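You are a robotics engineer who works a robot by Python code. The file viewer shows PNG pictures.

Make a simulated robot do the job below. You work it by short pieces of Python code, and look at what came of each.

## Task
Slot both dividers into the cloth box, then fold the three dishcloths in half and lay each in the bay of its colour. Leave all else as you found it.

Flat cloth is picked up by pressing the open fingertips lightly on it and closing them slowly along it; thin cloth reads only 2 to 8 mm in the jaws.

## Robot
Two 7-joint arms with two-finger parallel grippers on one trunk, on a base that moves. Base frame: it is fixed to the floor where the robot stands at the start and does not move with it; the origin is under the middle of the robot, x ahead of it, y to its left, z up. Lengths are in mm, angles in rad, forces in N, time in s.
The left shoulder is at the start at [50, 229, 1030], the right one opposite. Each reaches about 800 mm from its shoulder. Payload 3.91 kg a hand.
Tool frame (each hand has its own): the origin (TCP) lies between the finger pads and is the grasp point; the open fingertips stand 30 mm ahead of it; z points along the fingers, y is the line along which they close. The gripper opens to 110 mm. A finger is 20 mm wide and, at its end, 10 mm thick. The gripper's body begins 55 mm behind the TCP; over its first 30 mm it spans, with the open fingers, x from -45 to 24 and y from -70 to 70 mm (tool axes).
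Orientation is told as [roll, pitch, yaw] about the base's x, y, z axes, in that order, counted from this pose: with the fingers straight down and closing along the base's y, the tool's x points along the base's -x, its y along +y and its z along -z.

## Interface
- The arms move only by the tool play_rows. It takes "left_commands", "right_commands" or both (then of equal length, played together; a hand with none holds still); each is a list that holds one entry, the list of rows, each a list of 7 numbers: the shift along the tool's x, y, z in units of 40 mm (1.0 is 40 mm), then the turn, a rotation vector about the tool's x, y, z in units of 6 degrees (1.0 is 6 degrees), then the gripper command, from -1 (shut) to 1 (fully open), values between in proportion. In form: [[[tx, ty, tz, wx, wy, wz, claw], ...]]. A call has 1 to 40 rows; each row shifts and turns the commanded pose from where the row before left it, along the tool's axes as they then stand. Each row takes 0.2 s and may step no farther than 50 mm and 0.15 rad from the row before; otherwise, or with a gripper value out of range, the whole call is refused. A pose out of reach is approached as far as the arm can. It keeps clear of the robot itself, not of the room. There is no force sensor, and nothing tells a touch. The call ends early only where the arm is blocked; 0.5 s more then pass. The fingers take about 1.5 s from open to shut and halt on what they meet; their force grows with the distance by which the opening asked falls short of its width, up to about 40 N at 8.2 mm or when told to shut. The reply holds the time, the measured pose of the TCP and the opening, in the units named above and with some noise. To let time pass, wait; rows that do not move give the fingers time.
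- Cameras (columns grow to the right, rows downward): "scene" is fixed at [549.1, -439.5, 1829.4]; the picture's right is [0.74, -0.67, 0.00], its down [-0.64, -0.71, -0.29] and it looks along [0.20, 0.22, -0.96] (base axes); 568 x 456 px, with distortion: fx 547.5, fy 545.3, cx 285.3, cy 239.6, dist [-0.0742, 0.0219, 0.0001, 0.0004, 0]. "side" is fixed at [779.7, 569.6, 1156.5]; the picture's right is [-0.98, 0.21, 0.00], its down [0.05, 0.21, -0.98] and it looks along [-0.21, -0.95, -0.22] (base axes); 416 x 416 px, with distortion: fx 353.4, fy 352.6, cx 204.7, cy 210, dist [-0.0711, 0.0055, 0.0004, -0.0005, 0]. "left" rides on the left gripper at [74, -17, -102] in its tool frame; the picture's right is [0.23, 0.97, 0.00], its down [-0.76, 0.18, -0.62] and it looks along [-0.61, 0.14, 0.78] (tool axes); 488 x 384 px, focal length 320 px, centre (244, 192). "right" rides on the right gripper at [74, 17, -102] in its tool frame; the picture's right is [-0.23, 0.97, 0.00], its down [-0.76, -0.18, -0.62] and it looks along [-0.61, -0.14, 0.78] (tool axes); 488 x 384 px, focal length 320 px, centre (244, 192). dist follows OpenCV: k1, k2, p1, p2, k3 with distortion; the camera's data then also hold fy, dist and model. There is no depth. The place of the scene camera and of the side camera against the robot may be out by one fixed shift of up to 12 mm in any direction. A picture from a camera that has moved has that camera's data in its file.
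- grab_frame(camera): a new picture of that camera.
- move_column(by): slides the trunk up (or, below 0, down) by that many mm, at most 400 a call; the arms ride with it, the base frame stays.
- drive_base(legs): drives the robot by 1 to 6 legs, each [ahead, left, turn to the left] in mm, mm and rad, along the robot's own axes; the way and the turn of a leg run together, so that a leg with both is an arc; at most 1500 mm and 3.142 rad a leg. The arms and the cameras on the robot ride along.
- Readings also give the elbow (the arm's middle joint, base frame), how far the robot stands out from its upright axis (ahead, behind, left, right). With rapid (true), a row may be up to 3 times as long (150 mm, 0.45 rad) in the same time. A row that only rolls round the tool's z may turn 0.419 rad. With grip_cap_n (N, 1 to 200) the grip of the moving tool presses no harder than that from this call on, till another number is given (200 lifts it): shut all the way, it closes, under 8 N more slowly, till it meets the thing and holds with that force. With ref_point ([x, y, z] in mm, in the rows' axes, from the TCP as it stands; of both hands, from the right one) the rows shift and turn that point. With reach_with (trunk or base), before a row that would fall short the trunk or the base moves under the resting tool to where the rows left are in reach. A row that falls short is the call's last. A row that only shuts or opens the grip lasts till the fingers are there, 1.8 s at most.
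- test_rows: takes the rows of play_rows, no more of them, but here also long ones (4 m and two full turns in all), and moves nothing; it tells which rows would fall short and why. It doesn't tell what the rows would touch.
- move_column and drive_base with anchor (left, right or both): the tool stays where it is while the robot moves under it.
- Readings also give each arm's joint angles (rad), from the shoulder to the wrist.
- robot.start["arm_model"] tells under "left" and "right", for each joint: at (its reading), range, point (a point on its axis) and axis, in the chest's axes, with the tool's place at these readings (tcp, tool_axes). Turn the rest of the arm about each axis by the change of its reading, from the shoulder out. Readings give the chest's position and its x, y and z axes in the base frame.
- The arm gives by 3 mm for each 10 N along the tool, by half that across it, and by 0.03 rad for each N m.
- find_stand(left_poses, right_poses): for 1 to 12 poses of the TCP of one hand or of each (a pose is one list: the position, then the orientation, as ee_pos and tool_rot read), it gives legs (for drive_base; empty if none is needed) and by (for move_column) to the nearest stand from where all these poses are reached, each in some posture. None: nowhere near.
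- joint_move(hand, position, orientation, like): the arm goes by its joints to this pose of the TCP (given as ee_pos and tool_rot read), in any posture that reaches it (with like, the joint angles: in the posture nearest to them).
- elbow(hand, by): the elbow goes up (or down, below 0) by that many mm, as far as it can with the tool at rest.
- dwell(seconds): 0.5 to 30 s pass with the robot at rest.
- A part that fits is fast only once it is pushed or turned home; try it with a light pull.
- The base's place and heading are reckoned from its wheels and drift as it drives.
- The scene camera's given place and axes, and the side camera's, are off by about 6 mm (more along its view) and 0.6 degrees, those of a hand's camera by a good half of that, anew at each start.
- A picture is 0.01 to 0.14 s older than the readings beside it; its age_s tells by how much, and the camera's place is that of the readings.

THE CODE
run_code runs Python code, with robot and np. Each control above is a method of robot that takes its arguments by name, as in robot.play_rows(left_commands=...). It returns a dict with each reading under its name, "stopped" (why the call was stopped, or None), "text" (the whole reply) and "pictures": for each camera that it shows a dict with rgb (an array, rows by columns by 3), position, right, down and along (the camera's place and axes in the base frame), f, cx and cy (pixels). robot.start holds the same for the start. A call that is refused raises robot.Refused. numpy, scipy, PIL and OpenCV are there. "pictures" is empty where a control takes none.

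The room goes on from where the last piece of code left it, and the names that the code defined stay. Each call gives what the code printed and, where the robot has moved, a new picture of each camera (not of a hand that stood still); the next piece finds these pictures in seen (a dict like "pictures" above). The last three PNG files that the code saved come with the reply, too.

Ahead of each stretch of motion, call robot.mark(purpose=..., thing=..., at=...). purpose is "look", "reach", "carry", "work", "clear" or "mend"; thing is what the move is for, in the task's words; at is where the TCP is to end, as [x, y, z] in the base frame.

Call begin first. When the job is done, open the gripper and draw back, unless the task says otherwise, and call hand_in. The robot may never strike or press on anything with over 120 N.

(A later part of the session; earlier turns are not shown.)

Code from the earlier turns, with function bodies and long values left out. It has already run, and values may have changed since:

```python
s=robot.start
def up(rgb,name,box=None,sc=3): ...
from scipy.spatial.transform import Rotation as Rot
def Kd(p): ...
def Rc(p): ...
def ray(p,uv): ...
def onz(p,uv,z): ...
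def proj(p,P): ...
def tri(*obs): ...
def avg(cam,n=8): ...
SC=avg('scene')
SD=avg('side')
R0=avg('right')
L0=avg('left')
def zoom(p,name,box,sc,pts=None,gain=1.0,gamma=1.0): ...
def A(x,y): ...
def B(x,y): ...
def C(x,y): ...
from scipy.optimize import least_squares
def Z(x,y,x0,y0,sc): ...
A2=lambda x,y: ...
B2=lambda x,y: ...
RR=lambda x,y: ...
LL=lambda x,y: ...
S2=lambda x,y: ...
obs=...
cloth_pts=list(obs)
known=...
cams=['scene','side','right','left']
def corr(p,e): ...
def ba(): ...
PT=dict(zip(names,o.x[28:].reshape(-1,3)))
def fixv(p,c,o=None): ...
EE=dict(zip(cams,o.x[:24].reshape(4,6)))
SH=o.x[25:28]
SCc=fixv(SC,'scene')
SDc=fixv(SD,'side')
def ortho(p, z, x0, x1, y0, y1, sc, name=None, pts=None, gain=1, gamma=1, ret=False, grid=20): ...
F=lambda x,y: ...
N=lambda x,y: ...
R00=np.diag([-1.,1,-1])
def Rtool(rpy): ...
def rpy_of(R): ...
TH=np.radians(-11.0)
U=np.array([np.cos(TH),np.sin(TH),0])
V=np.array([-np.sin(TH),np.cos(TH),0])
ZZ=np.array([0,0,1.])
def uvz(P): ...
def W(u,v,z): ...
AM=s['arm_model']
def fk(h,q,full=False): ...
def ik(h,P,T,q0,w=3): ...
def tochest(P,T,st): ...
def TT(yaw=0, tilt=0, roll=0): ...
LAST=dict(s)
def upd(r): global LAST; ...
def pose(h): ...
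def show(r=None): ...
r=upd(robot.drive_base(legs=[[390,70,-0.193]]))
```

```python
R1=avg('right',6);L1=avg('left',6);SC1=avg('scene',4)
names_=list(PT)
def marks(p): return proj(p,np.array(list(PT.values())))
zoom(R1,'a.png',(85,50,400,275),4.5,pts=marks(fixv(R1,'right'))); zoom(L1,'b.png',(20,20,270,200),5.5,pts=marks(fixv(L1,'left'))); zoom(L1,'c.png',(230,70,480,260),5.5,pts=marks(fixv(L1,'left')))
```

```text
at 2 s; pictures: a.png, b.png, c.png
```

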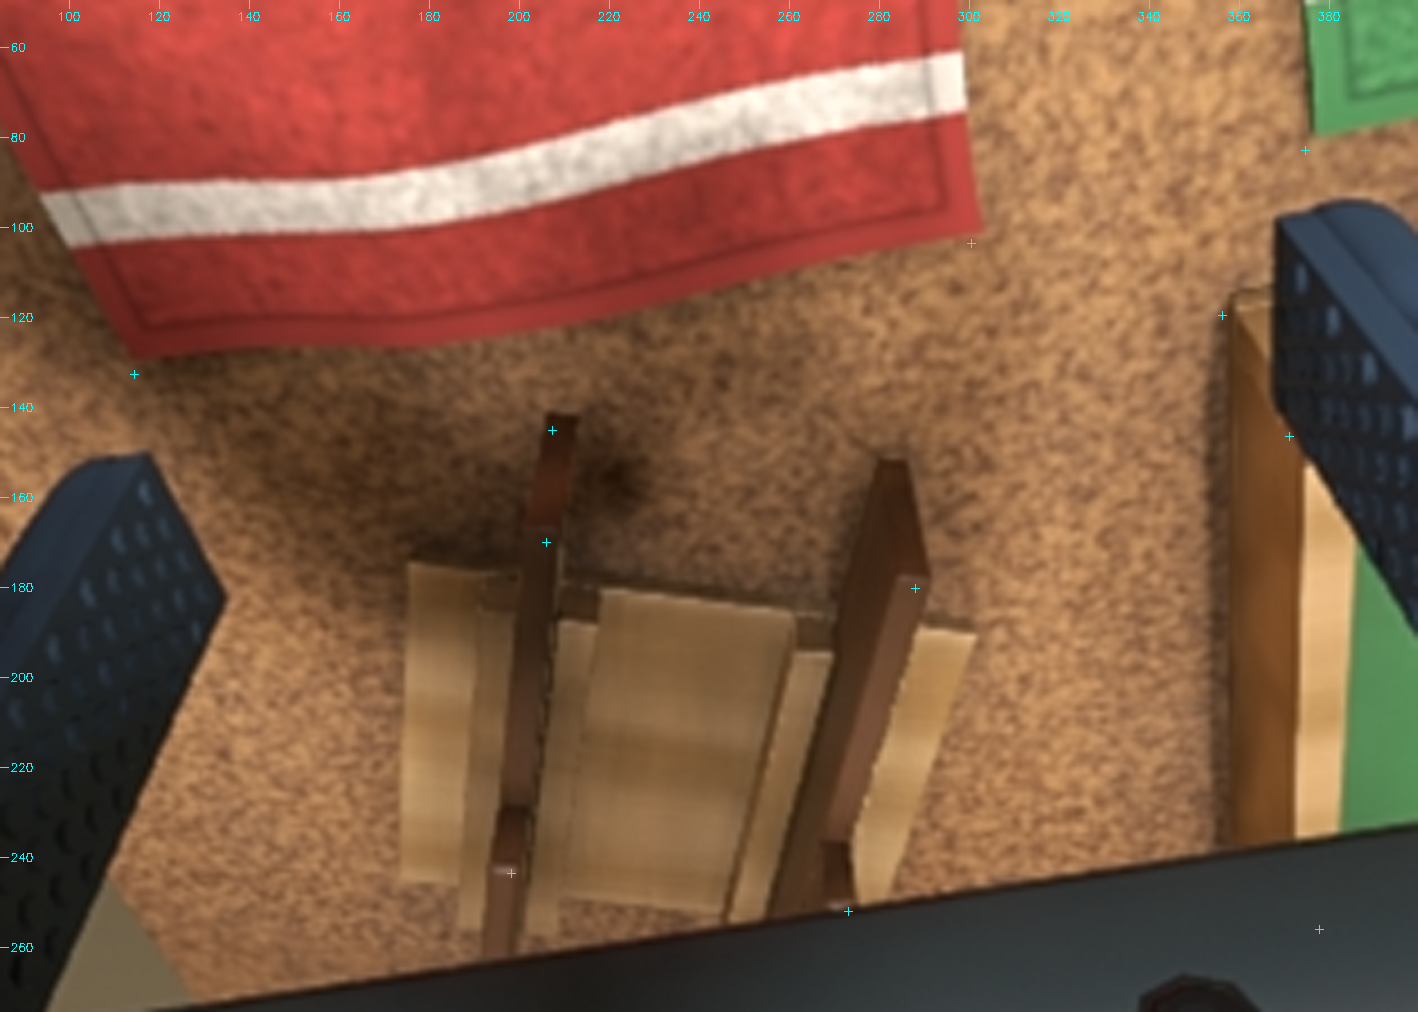

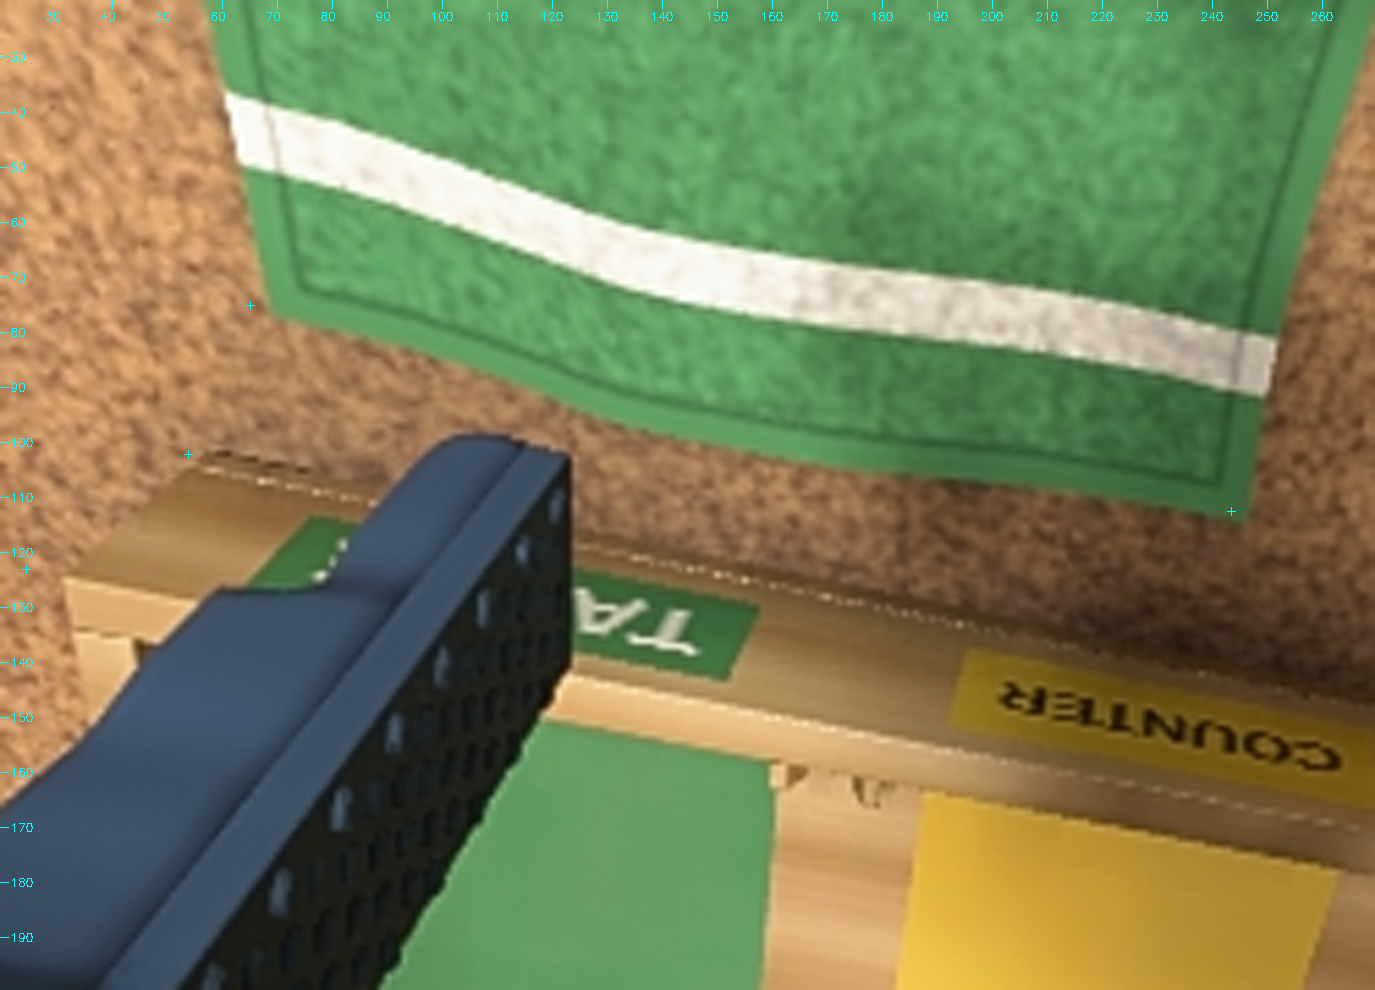

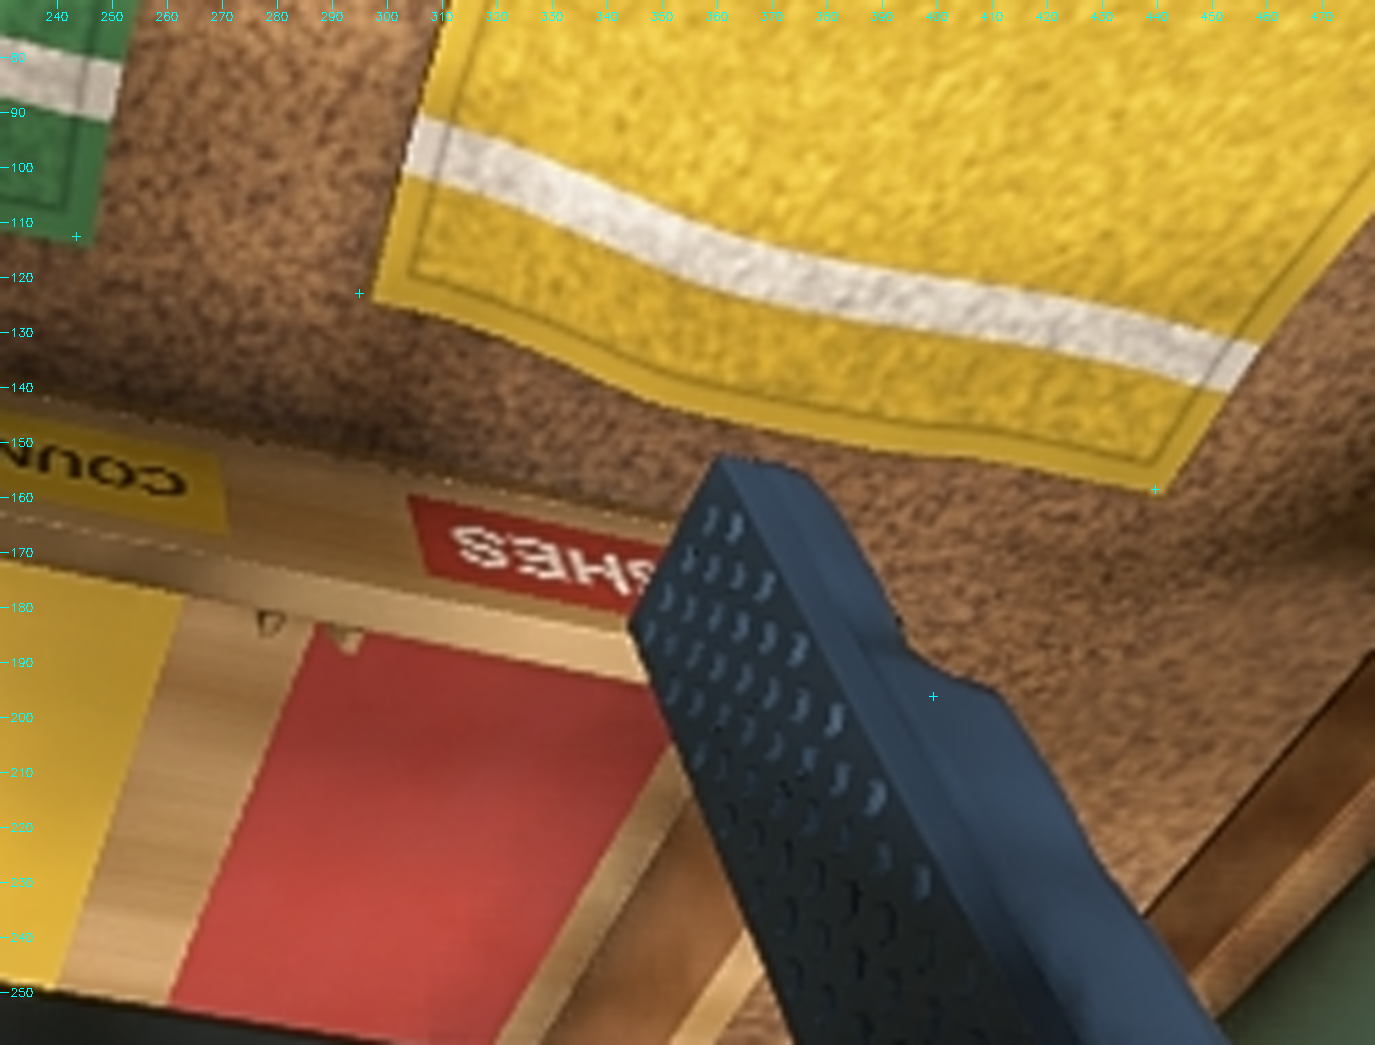

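```python
Ra=lambda x,y:Z(x,y,85,50,4.5); Lb=lambda x,y:Z(x,y,20,20,5.5); Lc=lambda x,y:Z(x,y,230,70,5.5)
views={'sc':(SC,'scene',0),'sd':(SD,'side',0),'r0':(R0,'right',0),'l0':(L0,'left',0),'r1':(R1,'right',1),'l1':(L1,'left',1)}
def add(v,**kw):
    for k,uv in kw.items(): obs.setdefault(k.replace('_',' '),{})[v]=uv
add('r1',rFR=Ra(133,359),rFL=Ra(984,232),gFR=Ra(1314,137))
add('l1',gFR=Lb(271,316),gFL=Lb(1247,522),yFR=Lc(373,300),yFL=Lc(1163,494),box_NR_top=Lb(66,577))
# divider centre-line points
for k in[k for k in obs if k.startswith('d1') or k.startswith('d2')]: del obs[k]
Sd=lambda x,y:Z(x,y,0,195,9)
add('r1',d1_nt=Ra(914,577),d2_nt=Ra(541,528),d2_tn=Ra(507,868),d1_nb=Ra(892,461),d2_nb=Ra(562,415))
add('sc',d1_nt=B(199,358),d2_nt=B(268,674),d2_tn=B(614,603),d1_nb=B(172,411),d2_nb=B(236,708),d1_tn=B(535,285),d1_tf=B(767,246),d2_tf=B(845,564),d1_ft=B(1049,224),d2_ft=B(1135,532))
add('sd',d1_nt=Sd(1043,277),d2_nt=Sd(1191,222),d2_tn=Sd(973,131),d2_nb=Sd(1193,365),d1_tn=Sd(808,176),d1_tf=Sd(633,161),d2_tf=Sd(821,117),d1_ft=Sd(456,216))
# stripe ends (flat, on the cloths)
add('r1',rs1=Ra(55,222),rs2=Ra(965,82)); add('sc',rs1=B2(1023,774),rs2=B2(701,181))
add('l1',gs1=Lb(231,128),gs2=Lb(1271,367),ys1=Lc(411,146),ys2=Lc(1244,369)); add('sc',gs1=A2(1021,1056),gs2=A2(754,635),ys1=A2(665,518),ys2=A2(451,145))
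add('sd',rs1=C(799,239),rs2=C(735,345),gs1=C(728,390),gs2=C(652,578),ys1=C(628,657),ys2=C(435,1084))
cloth_pts+=['rs1','rs2','gs1','gs2','ys1','ys2']
# hand camera in tool frame
def cam_in_tool(p,h):
    P,T=pose(h); q=dict(p); q['position']=T.T@(p['position']-P)
    for k in('right','down','along'): q[k]=T.T@p[k]
    return q
CT={'right':cam_in_tool(R1,'right'),'left':cam_in_tool(L1,'left')}
print({h:(c['position'],c['along']) for h,c in CT.items()})
for h,uvs in{'right':[Ra(148,454),Ra(228,597),Ra(1275,220),Ra(1272,398)],'left':[Lb(571,457),Lb(573,664),Lc(723,457),Lc(628,624)]}.items():
    print(h,np.array(uvs).round(1).tolist(),proj(CT[h],[[10,-55,30],[-10,-55,30],[10,55,30],[-10,55,30]]).round(1).tolist())
def planar(p,g):
    q=dict(p); R=Rot.from_euler('z',np.radians(g[2])).as_matrix(); c=np.array([400,35,0.])
    q['position']=R@(p['position']-c)+c+[g[0],g[1],0]
    for k in('right','down','along'): q[k]=R@p[k]
    return q
def ba():
    global EE,SH,G0,PT,ZC,VV,SCc,SDc
    names=[n for n in obs if len(obs[n])>1 or n in cloth_pts]
    X0=[tri(*[(views[v][0],uv) for v,uv in obs[n].items()])[0] if len(obs[n])>1 else np.array([700,0,853.]) for n in names]
    hv=[v for v in views if views[v][1] in('left','right')]
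    def mk(x):
        E=x[:24].reshape(4,6); sh=x[25:28]; g=x[28:31]; pe=x[31:31+6*len(hv)].reshape(-1,6); Vw={}
        for v,(p,c,ep) in views.items():
            q=corr(p,E[cams.index(c)]+(pe[hv.index(v)] if v in hv else 0))
            if c in('scene','side'): q['position']=q['position']+sh
            Vw[v]=q
        return Vw,{v:(planar(q,g) if views[v][2]==0 else q) for v,q in Vw.items()}
    n0=31+6*len(hv)
    byv={v:([i for i,n in enumerate(names) if v in obs[n]],np.array([obs[n][v] for n in names if v in obs[n]])) for v in views}
    ic=[i for i,n in enumerate(names) if n in cloth_pts]
    def res(x):
        E=x[:24].reshape(4,6); X=x[n0:].reshape(-1,3); V0,Vw=mk(x); r=[]
        for v,(ii,uv) in byv.items():
            if ii: r+=list(((proj(Vw[v],X[ii])-uv)/0.5).ravel())
        r+=list((X[ic,2]-x[24])/0.4)
        for v,uv,P in known: r+=list((proj(V0[v],P)[0]-uv)/0.8)
        for v,uv,P in known1: r+=list((proj(Vw[v],P)[0]-uv)/0.6)
        for h,uv,P in tipobs: r+=list((proj(corr(CT[h],E[cams.index(h)]),P)[0]-uv)/1.5)
        r+=list(x[25:28]/5)+list(x[28:31]/[5,5,.4])+list((x[31:n0].reshape(-1,6)/[.4,.4,.4,.08,.08,.08]).ravel())
        for i,c in enumerate(cams):
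            k=1 if i<2 else .55
            r+=list(E[i,:3]/(np.array([4,4,7])*k))+list(E[i,3:]/(.45*k))
        return np.array(r)
    x0=np.r_[np.zeros(24),853,np.zeros(n0-25),np.ravel(X0)]
    o=least_squares(res,x0,loss='soft_l1',f_scale=2,x_scale='jac')
    sd=np.sqrt(np.diag(np.linalg.inv(o.jac.T@o.jac)))
    EE=dict(zip(cams,o.x[:24].reshape(4,6))); SH=o.x[25:28]; G0=o.x[28:31]; ZC=o.x[24]; PT=dict(zip(names,o.x[n0:].reshape(-1,3))); VV=mk(o.x)[1]; SCc=VV['sc'];SDc=VV['sd']
    print('cost',o.cost,'zc',ZC,sd[24],'sh',SH,'g',G0); print(EE)
    for (n,P),e in zip(PT.items(),sd[n0:].reshape(-1,3)): print(n,uvz(P),e.round(1),{v:round(float(np.linalg.norm(proj(VV[v],P)[0]-uv)),1) for v,uv in obs[n].items()})
known1=[];tipobs=[]
ba()
```

```text
{'right': (array([  74.04,   16.58, -101.8 ]), array([-0.61, -0.14,  0.78])), 'left': (array([  74.87,  -17.34, -100.55]), array([-0.61,  0.14,  0.78]))}
right [[117.4, 150.4], [135.2, 182.2], [367.8, 98.4], [367.2, 137.9]] [[128.7, 148.4], [146.1, 181.3], [366.9, 97.8], [366.6, 138.4]]
left [[123.3, 102.6], [123.7, 140.2], [361.0, 152.6], [343.7, 183.0]] [[123.5, 101.1], [123.6, 141.4], [362.0, 151.5], [344.4, 184.2]]
cost 34.50796819352085 zc 852.959046880977 1.7807206469297638 sh [ 0.57  2.18 -7.89] g [-0.19  3.57 -0.18]
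{'scene': array([-1.67,  2.66, 10.31,  0.87,  0.11,  0.21]), 'side': array([-2.4 ,  1.06, -6.07,  0.24,  0.09,  0.42]), 'right': array([ 0.24, -0.9 ,  4.2 , -0.08, -0.07,  0.04]), 'left': array([-0.05, -0.27, -3.7 ,  0.05,  0.14, -0.05])}
yNL [622.67 387.54 852.88] [2.2 2.6 1.8] {'sc': 0.3, 'sd': 0.2}
yFL [820.45 381.17 852.95] [2.3 2.5 1.8] {'sc': 0.3, 'sd': 0.0, 'l1': 0.2}
yFR [814.97 185.11 853.32] [1.9 1.8 1.8] {'sc': 0.5, 'sd': 1.3, 'l1': 0.1}
yNR [616.05 190.29 853.04] [2.  2.1 1.8] {'sc': 0.6, 'sd': 0.2, 'l0': 0.2}
gNL [618.55 123.55 852.84] [1.9 2.  1.8] {'sc': 0.2, 'sd': 0.1, 'l0': 0.4}
gFL [816.59 123.07 852.96] [1.8 1.7 1.8] {'sc': 0.2, 'sd': 0.3, 'l1': 0.2}
gFR [818.05 -74.02 853.03] [1.7 1.7 1.8] {'sc': 0.4, 'sd': 0.1, 'r1': 0.1, 'l1': 0.2}
gNR [618.88 -74.38 852.77] [1.9 1.9 1.8] {'sc': 0.2, 'sd': 0.8, 'r0': 0.2}
rNL [ 624.78 -130.45  852.9 ] [1.9 1.9 1.8] {'sc': 0.3, 'sd': 0.3, 'r0': 0.2}
rFL [ 823.01 -144.58  852.92] [1.7 1.8 1.8] {'sc': 0.4, 'sd': 0.6, 'r1': 0.3}
rFR [ 809.42 -341.53  852.97] [1.9 2.5 1.8] {'sc': 0.0, 'sd': 0.2, 'r1': 0.1}
rNR [ 612.11 -327.63  853.07] [2.3 2.4 1.8] {'sc': 0.2, 'sd': 0.3, 'r0': 0.2}
box NL top [853.6  321.02 906.37] [2.3 2.3 1.9] {'sc': 0.3, 'sd': 0.2}
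box NR top [852.63 -91.84 906.55] [1.8 1.8 2. ] {'sc': 0.4, 'sd': 0.6, 'l1': 0.3}
box FR top [1094.6   -91.6   907.32] [2.6 2.2 2.5] {'sc': 0.4, 'sd': 0.5}
box NR bot [854.42 -90.47 850.39] [2.  2.  2.3] {'sc': 0.5, 'sd': 0.8}
green mat FR [1072.88  -66.23  857.2 ] [2.5 2.2 2.6] {'sc': 0.3, 'sd': 0.3}
d1 nt [ 873.74 -172.79  905.91] [1.9 1.9 2.1] {'r1': 0.1, 'sc': 0.4, 'sd': 0.2}
d2 nt [ 844.61 -247.7   904.07] [1.8 2.1 2.1] {'r1': 0.2, 'sc': 0.5, 'sd': 0.4}
d2 tn [ 919.38 -277.32  926.98] [2.  2.3 2.1] {'r1': 0.2, 'sc': 0.1, 'sd': 0.5}
d1 nb [ 874.15 -172.96  857.15] [2.4 2.  3.6] {'r1': 0.1, 'sc': 0.1}
d2 nb [ 844.47 -247.07  856.89] [1.9 2.2 2.3] {'r1': 0.3, 'sc': 0.5, 'sd': 0.1}
d1 tn [ 948.31 -202.95  928.58] [2.1 2.2 2.3] {'sc': 0.2, 'sd': 0.3}
d1 tf [1003.99 -223.8   927.46] [2.4 2.4 2.5] {'sc': 0.7, 'sd': 2.0}
d2 tf [ 972.92 -298.48  925.78] [2.2 2.6 2.5] {'sc': 0.1, 'sd': 0.2}
d1 ft [1078.32 -253.87  903.31] [2.5 2.6 2.6] {'sc': 0.1, 'sd': 0.1}
rs1 [ 775.39 -342.63  852.97] [1.9 2.5 1.8] {'r1': 0.2, 'sc': 0.1, 'sd': 0.6}
rs2 [ 790.05 -144.72  852.89] [1.7 1.8 1.8] {'r1': 0.2, 'sc': 0.4, 'sd': 0.4}
gs1 [783.56 -77.7  852.93] [1.7 1.8 1.8] {'l1': 0.1, 'sc': 0.1, 'sd': 0.2}
gs2 [783.62 120.29 852.87] [1.8 1.6 1.8] {'l1': 0.2, 'sc': 0.3, 'sd': 0.3}
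ys1 [780.33 181.55 853.11] [1.9 1.8 1.8] {'l1': 0.2, 'sc': 0.5, 'sd': 0.3}
ys2 [787.02 379.14 852.86] [2.2 2.5 1.8] {'l1': 0.1, 'sc': 0.6, 'sd': 0.4}
at 2 s; pictures: none, as the robot has not moved
```

```python
for h in('left','right'):
    r=upd(robot.grab_frame(camera=h)); CT[h]=cam_in_tool(r['pictures'][h],h); print(h,CT[h]['position'],CT[h]['right'],CT[h]['along'], r.keys())
tp=[[10,-55,30],[-10,-55,30],[10,55,30],[-10,55,30]]
tipobs=[('right',uv,P) for uv,P in zip([Ra(148,454),Ra(228,597),Ra(1275,220),Ra(1272,398)],tp)]+[('left',uv,P) for uv,P in zip([Lb(571,457),Lb(573,664),Lc(723,457),Lc(628,624)],tp)]
ba()
for h,uv,P in tipobs: print(h,proj(corr(CT[h],EE[h]),P)[0]-uv)
def avgpose(h,n=8):
    rs=[robot.grab_frame(camera=h) for i in range(n)]
    return np.mean([r[h+'_ee_pos'] for r in rs],0),np.std([r[h+'_ee_pos'] for r in rs],0),np.std([r[h+'_tool_rot'] for r in rs],0)*1000
print(avgpose('right'))
```

```text
left [  74.87  -17.34 -100.55] [0.23 0.97 0.  ] [-0.61  0.14  0.78] dict_keys(['stopped', 'text', 'taken', 'pictures'])
right [  74.04   16.58 -101.8 ] [-0.23  0.97  0.  ] [-0.61 -0.14  0.78] dict_keys(['stopped', 'text', 'taken', 'pictures'])
cost 39.624086030491675 zc 852.3029109916546 1.3687496006153395 sh [ 0.57  2.64 -8.94] g [ 1.4   2.56 -0.15]
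{'scene': array([-2.21,  2.65, 14.11,  0.8 ,  0.15,  0.24]), 'side': array([-2.73,  0.83, -5.73,  0.25,  0.08,  0.55]), 'right': array([ 2.11, -1.31,  6.83, -0.05, -0.17,  0.08]), 'left': array([ 0.54,  0.01, -1.2 ,  0.05,  0.1 , -0.02])}
yNL [623.97 387.47 852.25] [1.6 2.  1.4] {'sc': 0.2, 'sd': 0.1}
yFL [821.34 381.58 852.26] [1.7 1.9 1.4] {'sc': 0.3, 'sd': 0.0, 'l1': 0.2}
yFR [815.98 185.98 852.66] [1.3 1.1 1.4] {'sc': 0.5, 'sd': 1.3, 'l1': 0.1}
yNR [617.61 190.73 852.43] [1.3 1.5 1.4] {'sc': 0.5, 'sd': 0.2, 'l0': 0.2}
gNL [620.18 124.22 852.23] [1.2 1.4 1.4] {'sc': 0.3, 'sd': 0.0, 'l0': 0.3}
gFL [817.64 124.13 852.29] [1.2 1.  1.4] {'sc': 0.2, 'sd': 0.3, 'l1': 0.2}
gFR [819.24 -72.42 852.34] [1.  0.9 1.4] {'sc': 0.5, 'sd': 0.1, 'r1': 0.2, 'l1': 0.1}
gNR [620.75 -73.07 852.14] [1.1 1.2 1.4] {'sc': 0.2, 'sd': 0.6, 'r0': 0.2}
rNL [ 626.69 -128.91  852.27] [1.1 1.2 1.4] {'sc': 0.3, 'sd': 0.2, 'r0': 0.2}
rFL [ 824.23 -142.71  852.25] [1.  1.  1.4] {'sc': 0.4, 'sd': 0.6, 'r1': 0.3}
rFR [ 810.91 -338.72  852.3 ] [1.1 1.6 1.4] {'sc': 0.1, 'sd': 0.2, 'r1': 0.1}
rNR [ 614.33 -325.16  852.43] [1.3 1.6 1.4] {'sc': 0.2, 'sd': 0.5, 'r0': 0.3}
box NL top [854.51 321.65 905.44] [1.7 1.8 1.5] {'sc': 0.4, 'sd': 0.2}
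box NR top [853.77 -90.14 905.59] [1.1 1.1 1.6] {'sc': 0.4, 'sd': 0.6, 'l1': 0.3}
box FR top [1095.09  -89.45  905.86] [2.1 1.5 2. ] {'sc': 0.3, 'sd': 0.5}
box NR bot [855.53 -88.66 849.59] [1.4 1.3 1.9] {'sc': 0.5, 'sd': 0.8}
green mat FR [1073.37  -64.14  855.96] [2.  1.5 2.1] {'sc': 0.3, 'sd': 0.3}
d1 nt [ 874.87 -170.77  904.82] [1.3 1.  1.7] {'r1': 0.2, 'sc': 0.4, 'sd': 0.2}
d2 nt [ 845.87 -245.39  903.05] [1.2 1.2 1.8] {'r1': 0.2, 'sc': 0.5, 'sd': 0.3}
d2 tn [ 920.46 -274.84  925.73] [1.4 1.4 1.6] {'r1': 0.2, 'sc': 0.1, 'sd': 0.5}
d1 nb [ 875.24 -170.89  856.35] [1.9 1.1 3.3] {'r1': 0.1, 'sc': 0.1}
d2 nb [ 845.74 -244.72  856.09] [1.2 1.3 2. ] {'r1': 0.3, 'sc': 0.5, 'sd': 0.1}
d1 tn [ 949.27 -200.7   927.3 ] [1.6 1.4 1.9] {'sc': 0.2, 'sd': 0.4}
d1 tf [1004.77 -221.42  926.08] [2.  1.6 2.1] {'sc': 0.7, 'sd': 2.0}
d2 tf [ 973.87 -295.86  924.45] [1.7 1.7 2.1] {'sc': 0.1, 'sd': 0.3}
d1 ft [1078.96 -251.25  901.85] [2.1 1.7 2.2] {'sc': 0.1, 'sd': 0.1}
rs1 [ 777.05 -339.85  852.3 ] [1.1 1.6 1.4] {'r1': 0.2, 'sc': 0.1, 'sd': 0.6}
rs2 [ 791.41 -142.91  852.23] [0.9 0.9 1.4] {'r1': 0.2, 'sc': 0.4, 'sd': 0.4}
gs1 [784.85 -76.03 852.27] [1.  1.  1.4] {'l1': 0.1, 'sc': 0.1, 'sd': 0.2}
gs2 [784.77 121.32 852.21] [1.1 1.  1.4] {'l1': 0.2, 'sc': 0.3, 'sd': 0.3}
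ys1 [781.45 182.4  852.45] [1.2 1.1 1.4] {'l1': 0.2, 'sc': 0.5, 'sd': 0.3}
ys2 [788.   379.49 852.18] [1.6 1.9 1.4] {'l1': 0.0, 'sc': 0.6, 'sd': 0.4}
right [ 0.28 -1.09]
right [1.39 1.47]
right [-0.68 -1.72]
right [-0.4   1.31]
left [ 0.51 -0.92]
left [0.32 1.36]
left [-0.36 -1.19]
left [-0.41  1.  ]
Traceback (most recent call last):
  File "code13", line 11, in <module>
    print(avgpose('right'))
          ~~~~~~~^^^^^^^^^
  File "code13", line 10, in avgpose
    return np.mean([r[h+'_ee_pos'] for r in rs],0),np.std([r[h+'_ee_pos'] for r in rs],0),np.std([r[h+'_tool_rot'] for r in rs],0)*1000
                    ~^^^^^^^^^^^^^
KeyError: 'right_ee_pos'
at 2 s; pictures: none, as the robot has not moved
```

```python
ps=[robot.grab_frame(camera='right')['pictures']['right'] for i in range(8)]
print(np.std([p['position'] for p in ps],0),np.std([p['along'] for p in ps],0)*1000)
for h,sg in(('left',-1),('right',1)):
    CT[h].update(position=np.array([74,17*sg,-102.]),right=np.array([-.2280*sg,.9737,0]),down=np.array([-.7614,-.1783*sg,-.6232]),along=np.array([-.6069,-.1421*sg,.7820]))
import io,contextlib
def quiet(f,*a,**k):
    b=io.StringIO()
    with contextlib.redirect_stdout(b): f(*a,**k)
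    return b.getvalue()
t=quiet(ba); print('\n'.join(l for l in t.split('\n') if l[:2] in('co',"{'",'d1','d2','bo')))
def chest():
    return np.array(LAST['chest position']),np.array(LAST['chest axes']).T
def fkw(h,q):
    c,Rch=chest(); P,T,pts,ax=fk(h,q,True); return c+Rch@P,Rch@T,c+pts@Rch.T
def ikw(h,P,T,q0=None):
    c,Rch=chest(); return ik(h,Rch.T@(P-c),Rch.T@T,np.array(LAST[h+'_joint angles']) if q0 is None else q0)
for h in('left','right'):
    P,T,_=fkw(h,LAST[h+'_joint angles']); print(P-pose(h)[0])
q0=np.array(LAST['right_joint angles'])
YD=-21.5
Tg=TT(YD,20); dvec=np.array([np.cos(np.radians(YD)),np.sin(np.radians(YD))])
Pg=W(977,-211,922); Ppre=Pg-Tg[:,2]*110
print('pre',uvz(Ppre))
for seed in([1.9,.75,-1.9,1.4,-1.6,1.36,-2.16],[1.6,.8,-1.3,1.4,-1.6,1.36,-2.16]):
    q1,e=ikw('right',Ppre,Tg,np.array(seed)); print(q1,e)
    for a in np.linspace(0,1,9):
        P,T,pts=fkw('right',q0+(q1-q0)*a); print('  ',uvz(P),T[:,2],'elbow',uvz(pts[3]),'wrist',uvz(pts[5]))
```

```text
[0. 0. 0.] [0. 0. 0.]
cost 40.44734816744567 zc 851.6819837301474 1.3698360951632913 sh [ 0.17  2.51 -9.14] g [ 1.3   2.53 -0.16]
{'scene': array([-2.16,  2.66, 14.25,  0.83,  0.14,  0.27]), 'side': array([-2.42,  0.84, -5.32,  0.26,  0.1 ,  0.59]), 'right': array([ 1.38, -1.26,  7.11, -0.13, -0.16,  0.11]), 'left': array([ 0.2 , -1.56, -1.  ,  0.11,  0.12, -0.  ])}
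box NL top [853.9  320.93 904.82] [1.7 1.8 1.5] {'sc': 0.4, 'sd': 0.2}
box NR top [853.27 -90.78 904.87] [1.1 1.1 1.6] {'sc': 0.4, 'sd': 0.6, 'l1': 0.3}
box FR top [1094.72  -89.99  905.1 ] [2.1 1.5 2. ] {'sc': 0.4, 'sd': 0.5}
box NR bot [855.06 -89.35 848.94] [1.4 1.3 1.9] {'sc': 0.5, 'sd': 0.8}
d1 nt [ 874.48 -171.42  904.22] [1.3 1.  1.7] {'r1': 0.1, 'sc': 0.4, 'sd': 0.2}
d2 nt [ 845.52 -246.08  902.47] [1.2 1.2 1.8] {'r1': 0.2, 'sc': 0.5, 'sd': 0.3}
d2 tn [ 920.14 -275.49  925.09] [1.4 1.4 1.6] {'r1': 0.2, 'sc': 0.1, 'sd': 0.5}
d1 nb [ 874.85 -171.56  855.63] [1.9 1.1 3.4] {'r1': 0.1, 'sc': 0.1}
d2 nb [ 845.36 -245.43  855.44] [1.2 1.3 2. ] {'r1': 0.3, 'sc': 0.5, 'sd': 0.1}
d1 tn [ 948.91 -201.31  926.61] [1.6 1.4 1.9] {'sc': 0.2, 'sd': 0.4}
d1 tf [1004.46 -222.01  925.34] [2.  1.6 2.1] {'sc': 0.7, 'sd': 2.0}
d2 tf [ 973.58 -296.5   923.72] [1.7 1.7 2.1] {'sc': 0.1, 'sd': 0.2}
d1 ft [1078.69 -251.84  901.08] [2.1 1.7 2.2] {'sc': 0.1, 'sd': 0.1}
[ 0.05 -0.64 -0.29]
[ 0.59 -1.46  0.73]
pre [ 942.   -197.21 1025.37]
[ 2.11  0.81 -1.82  1.45 -1.52  1.56 -2.16] 0.01043611723716661
   [ 759.85 -190.78 1060.43] [-0.  0. -1.] elbow [ 503.68 -346.84 1230.62] wrist [ 760.11 -191.04 1250.43]
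   [ 752.57 -281.52 1066.08] [ 0.14  0.07 -0.99] elbow [ 447.1  -384.62 1192.26] wrist [ 728.81 -299.32 1253.75]
   [ 745.74 -342.04 1039.47] [ 0.25  0.16 -0.96] elbow [ 419.03 -411.84 1135.45] wrist [ 705.61 -380.87 1221.09]
   [ 757.83 -362.94  995.56] [ 0.31  0.26 -0.92] elbow [ 424.42 -427.08 1076.42] wrist [ 710.33 -422.96 1169.47]
   [ 791.47 -345.84  956.23] [ 0.31  0.34 -0.89] elbow [ 459.69 -429.72 1031.79] wrist [ 745.63 -421.38 1124.44]
   [ 836.35 -302.64  937.07] [ 0.28  0.37 -0.89] elbow [ 513.7  -420.09 1014.28] wrist [ 797.53 -381.21 1105.66]
   [ 879.91 -251.72  942.45] [ 0.24  0.29 -0.93] elbow [ 570.8  -399.26 1029.61] wrist [ 845.58 -315.22 1118.21]
   [ 915.68 -212.07  971.14] [ 0.24  0.11 -0.97] elbow [ 614.85 -368.92 1075.38] wrist [ 874.89 -240.36 1154.55]
   [ 942.   -197.21 1025.34] [ 0.29 -0.18 -0.94] elbow [ 632.99 -331.05 1142.13] wrist [ 881.51 -173.43 1203.88]
[ 1.83  0.82 -1.4   1.45 -1.73  1.76 -2.17] 0.01980910692273961
   [ 759.85 -190.78 1060.43] [-0.  0. -1.] elbow [ 503.68 -346.84 1230.62] wrist [ 760.11 -191.04 1250.43]
   [ 754.   -279.38 1069.05] [ 0.13  0.04 -0.99] elbow [ 452.37 -383.94 1192.88] wrist [ 731.01 -291.05 1257.29]
   [ 746.25 -343.07 1048.22] [ 0.22  0.1  -0.97] elbow [ 425.6  -410.9  1138.76] wrist [ 708.24 -369.22 1232.54]
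   [ 753.54 -373.24 1009.14] [ 0.28  0.17 -0.95] elbow [ 427.92 -426.43 1081.06] wrist [ 708.38 -415.04 1188.91]
   [ 781.38 -369.08  970.17] [ 0.29  0.23 -0.93] elbow [ 457.65 -429.87 1033.3 ] wrist [ 736.11 -423.3  1146.56]
   [ 824.02 -337.26  947.31] [ 0.27  0.26 -0.93] elbow [ 507.2  -421.25 1006.76] wrist [ 782.97 -394.85 1123.66]
   [ 870.54 -289.56  948.63] [ 0.24  0.2  -0.95] elbow [ 564.84 -401.25 1008.09] wrist [ 832.44 -336.24 1128.82]
   [ 911.59 -239.26  975.07] [ 0.24  0.05 -0.97] elbow [ 617.29 -371.16 1038.01] wrist [ 868.29 -258.22 1159.09]
   [ 942.   -197.21 1025.33] [ 0.29 -0.18 -0.94] elbow [ 652.56 -332.64 1091.38] wrist [ 881.5  -173.44 1203.87]
at 2 s; pictures: none, as the robot has not moved
```

```python
from scipy.spatial.transform import Slerp
from scipy.interpolate import CubicSpline
CMD={h:list(pose(h))+[1.0] for h in('left','right')}
for h in CMD:
    P,T,_=fkw(h,LAST[h+'_joint angles']); CMD[h][0]=(CMD[h][0]+P)/2
def torows(h,seq):
    P,T,g=CMD[h]; rows=[]
    for P2,T2,g2 in seq:
        d=T.T@(P2-P)/40; w=Rot.from_matrix(T.T@T2).as_rotvec()/np.radians(6)
        rows.append([float(x) for x in(*d,*w,np.clip(g2,-1,1))]); P,T=P2,T2
    return rows
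def gcmd(mm): return mm/55-1
def path(h,wps,step=40,rstep=.12,n=None,blend=30,ease=True,start=None):
    # wps: list of (P,T,g); corner-blended polyline, resampled into rows
    K=[tuple(start or CMD[h])]+list(wps)
    Ps=np.array([k[0] for k in K]); Rs=Rot.from_matrix([k[1] for k in K]); gs=np.array([k[2] for k in K])
    L=np.array([max(np.linalg.norm(Ps[i+1]-Ps[i])/step,(Rs[i].inv()*Rs[i+1]).magnitude()/rstep,1e-3) for i in range(len(K)-1)])
    S=np.r_[0,np.cumsum(L)]; sl=Slerp(S,Rs)
    N=n or int(np.ceil(S[-1]+(1 if ease and S[-1]>1.5 else 0)))
    if ease and N>=3:
        w=np.ones(N); w[0]=w[-1]=.5
    else: w=np.ones(N)
    ts=np.cumsum(w)/w.sum()*S[-1]; out=[]
    for t in ts:
        t=min(t,S[-1]); b=min(blend/step,t,S[-1]-t); tt=np.clip(np.linspace(t-b,t+b,9),0,S[-1])
        P=np.array([np.interp(tt,S,Ps[:,i]).mean() for i in range(3)])
        out.append((P,sl(tt).mean().as_matrix(),float(np.interp(t,S,gs))))
    return out
def play(seqs,test=False,**kw):
    n=max(len(v) for v in seqs.values()); seqs={h:list(v)+[v[-1]]*(n-len(v)) for h,v in seqs.items()}
    args={h+'_commands':[torows(h,v)] for h,v in seqs.items()}
    if test: r=robot.test_rows(**args); print(r['text']); return r
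    r=upd(robot.play_rows(**args,**kw))
    for h,v in seqs.items():
        CMD[h]=list(v[-1]); P,T=pose(h)
        print(h,'err uvz',uvz(P-CMD[h][0]),'deg',np.degrees(Rot.from_matrix(T@CMD[h][1].T).as_rotvec()))
    if r['stopped']: print('STOPPED',r['stopped'],r['text'])
    return r
def lookat(h,C,X,px=(244,110)):
    c=CT[h]; d=(X-C)/np.linalg.norm(X-C); rt=np.cross(ZZ,d); rt/=np.linalg.norm(rt)   # picture upside down: right = left of view
    _,v=ray(c,px); r0=c['right']-v*(c['right']@v); r0/=np.linalg.norm(r0)
    T=np.array([d,rt,np.cross(d,rt)]).T@np.array([v,r0,np.cross(v,r0)]); return C-T@c['position'],T
for C_ in[W(660,350,1110),W(680,380,1100)]:
    Pl,Tl=lookat('left',C_,W(930,110,900),(244,120)); q,e=ikw('left',Pl,Tl); print(uvz(Pl),np.degrees(rpy_of(Tl)),q,e,[uvz(x) for x in fkw('left',q)[2][[3,5]]])
    c=dict(CT['left']); c['position']=Pl+Tl@c['position']
    for k in('right','down','along'): c[k]=Tl@c[k]
    print(proj(c,[W(865,48,905),W(865,181,905),W(1085,48,905),W(1085,181,905)]))
for Pw,tl in[((870,-170,1090),20),((850,-165,1090),30),((890,-180,1100),25)]:
  for seed in([2.1,.75,-1.9,1.4,-1.6,1.36,-2.16],[2.5,.8,-2.2,1.4,-1.3,1.36,-2.16]):
    q1,e=ikw('right',W(*Pw),TT(YD,tl),np.array(seed))
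    tr=np.array([uvz(fkw('right',q0+(q1-q0)*a)[0]) for a in np.linspace(0,1,21)]); print(Pw,q1,round(e,1),'low',tr[tr[:,2].argmin()],'vmin',tr[:,1].min())
```

```text
[ 749.44  270.07 1067.79] [  8.73 -32.94 -68.4 ] [ 1.61  0.95 -0.82  2.22 -1.39  1.68 -2.78] 0.12605700694328115 [array([ 625.45,  581.44, 1051.39]), array([ 670.14,  340.37, 1225.48])]
[[172.18 120.5 ]
 [254.05  74.34]
 [276.62 169.14]
 [349.93 147.02]]
[ 762.05  290.92 1061.25] [  9.27 -34.52 -74.27] [ 1.52  1.04 -0.77  2.19 -1.36  1.62 -2.99] 0.16547353967171544 [array([ 604.24,  597.57, 1035.23]), array([ 686.92,  371.83, 1215.86])]
[[173.6  124.04]
 [244.55  76.63]
 [285.52 165.4 ]
 [357.13 141.34]]
(870, -170, 1090) [ 2.33  0.85 -1.83  1.64 -1.38  1.7  -2.03] 0.0 low [ 799.05 -280.33  986.79] vmin -339.0212873970553
(870, -170, 1090) [ 2.57  0.77 -2.19  1.64 -1.21  1.52 -2.08] 0.0 low [ 799.39 -262.37  980.25] vmin -328.29406195973417
(850, -165, 1090) [ 2.38  0.92 -1.83  1.86 -1.51  1.66 -1.9 ] 0.0 low [ 787.53 -273.02  993.13] vmin -330.8237794337807
(850, -165, 1090) [ 2.66  0.83 -2.21  1.86 -1.36  1.45 -1.93] 0.0 low [ 790.92 -253.56  988.05] vmin -321.5170375041121
(890, -180, 1100) [ 2.33  0.84 -1.84  1.61 -1.46  1.66 -2.07] 0.0 low [ 810.05 -290.06  984.99] vmin -346.23172466593354
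(890, -180, 1100) [ 2.57  0.76 -2.2   1.61 -1.28  1.47 -2.11] 0.0 low [ 809.63 -270.5   977.28] vmin -334.13606975214964
at 2 s; pictures: none, as the robot has not moved
```

```python
Pl,Tl=lookat('left',W(655,360,1115),W(930,110,900),(244,120))
seq={'left':path('left',[(Pl,Tl,1.0)])}
play(seq,test=True)
robot.mark(purpose='clear',thing='room for the divider',at=Pl.tolist())
play(seq)
Pw=W(885,-175,1085);Tw=TT(YD,20)
q1,e=ikw('right',Pw,Tw,np.array([2.1,.75,-1.8,1.4,-1.6,1.36,-2.16]))
robot.mark(purpose='reach',thing='divider',at=Pg.tolist())
r=upd(robot.joint_move(hand='right',position=Pw.tolist(),orientation=rpy_of(Tw).tolist(),like=q1.tolist())); print(r['text'][:200])
CMD['right']=[Pw,Tw,1.0]; show()
```

```text
every row is in reach
left err uvz [-0.4  -1.51 -0.54] deg [ 0.01 -0.36  0.18]
time_s: 10.3
left_ee_pos: [782.6, 130.5, 1072.6]
left_tool_rot: [0.159, -0.577, -1.203]
left_opening: 109.9
left_joint angles: [1.838, 1.065, -1.058, 2.225, -1.292, 1.541, -2.836]
left_elbow: [693.8, 
left uvz [ 743.32  277.43 1072.6 ] rpy deg [  9.11 -33.06 -68.93] open 109.9 q [1.838, 1.065, -1.058, 2.225, -1.292, 1.541, -2.836] elbow [ 589.73  602.19 1082.2 ]
right uvz [ 884.35 -175.58 1084.2 ] rpy deg [ -0.17 -20.11 -32.26] open 109.7 q [2.224, 0.84, -1.733, 1.588, -1.45, 1.735, -2.061] elbow [ 612.12 -338.42 1161.6 ]
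t 10.3 stopped None base [394.0, 35.1, -0.191] chest [ 384.    108.26 1030.4 ]
at 10 s; pictures: scene, right, left, side
```

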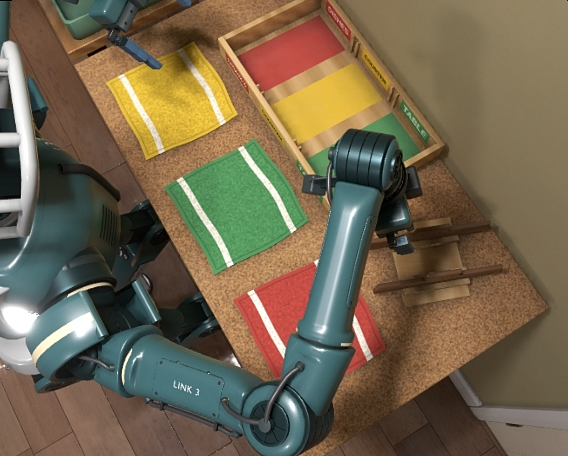

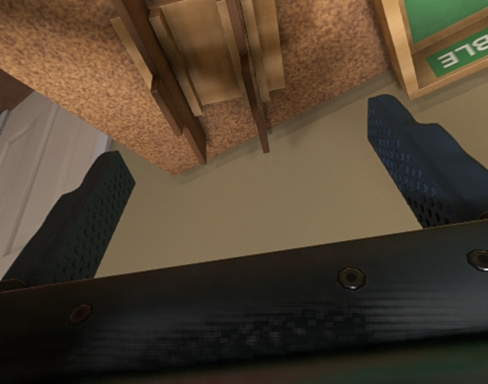

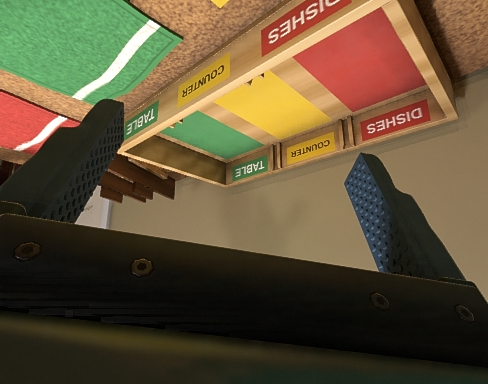

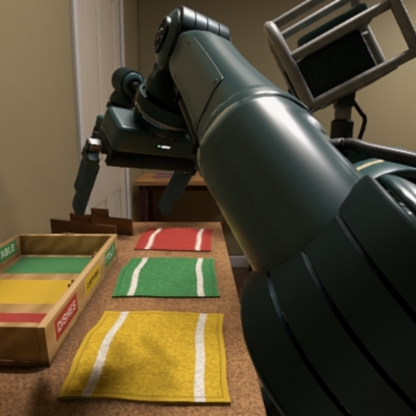

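```python
R2=avg('right',6);L2=avg('left',6)
zoom(R2,'a.png',(130,0,310,185),7,pts=marks(fixv(R2,'right')),gamma=.7); zoom(R2,'b.png',(350,0,488,130),8,pts=marks(fixv(R2,'right')))
zoom(L2,'c.png',(110,0,470,200),4.2,pts=marks(fixv(L2,'left')),gamma=.8)
```

```text
at 10 s; pictures: a.png, b.png, c.png
```

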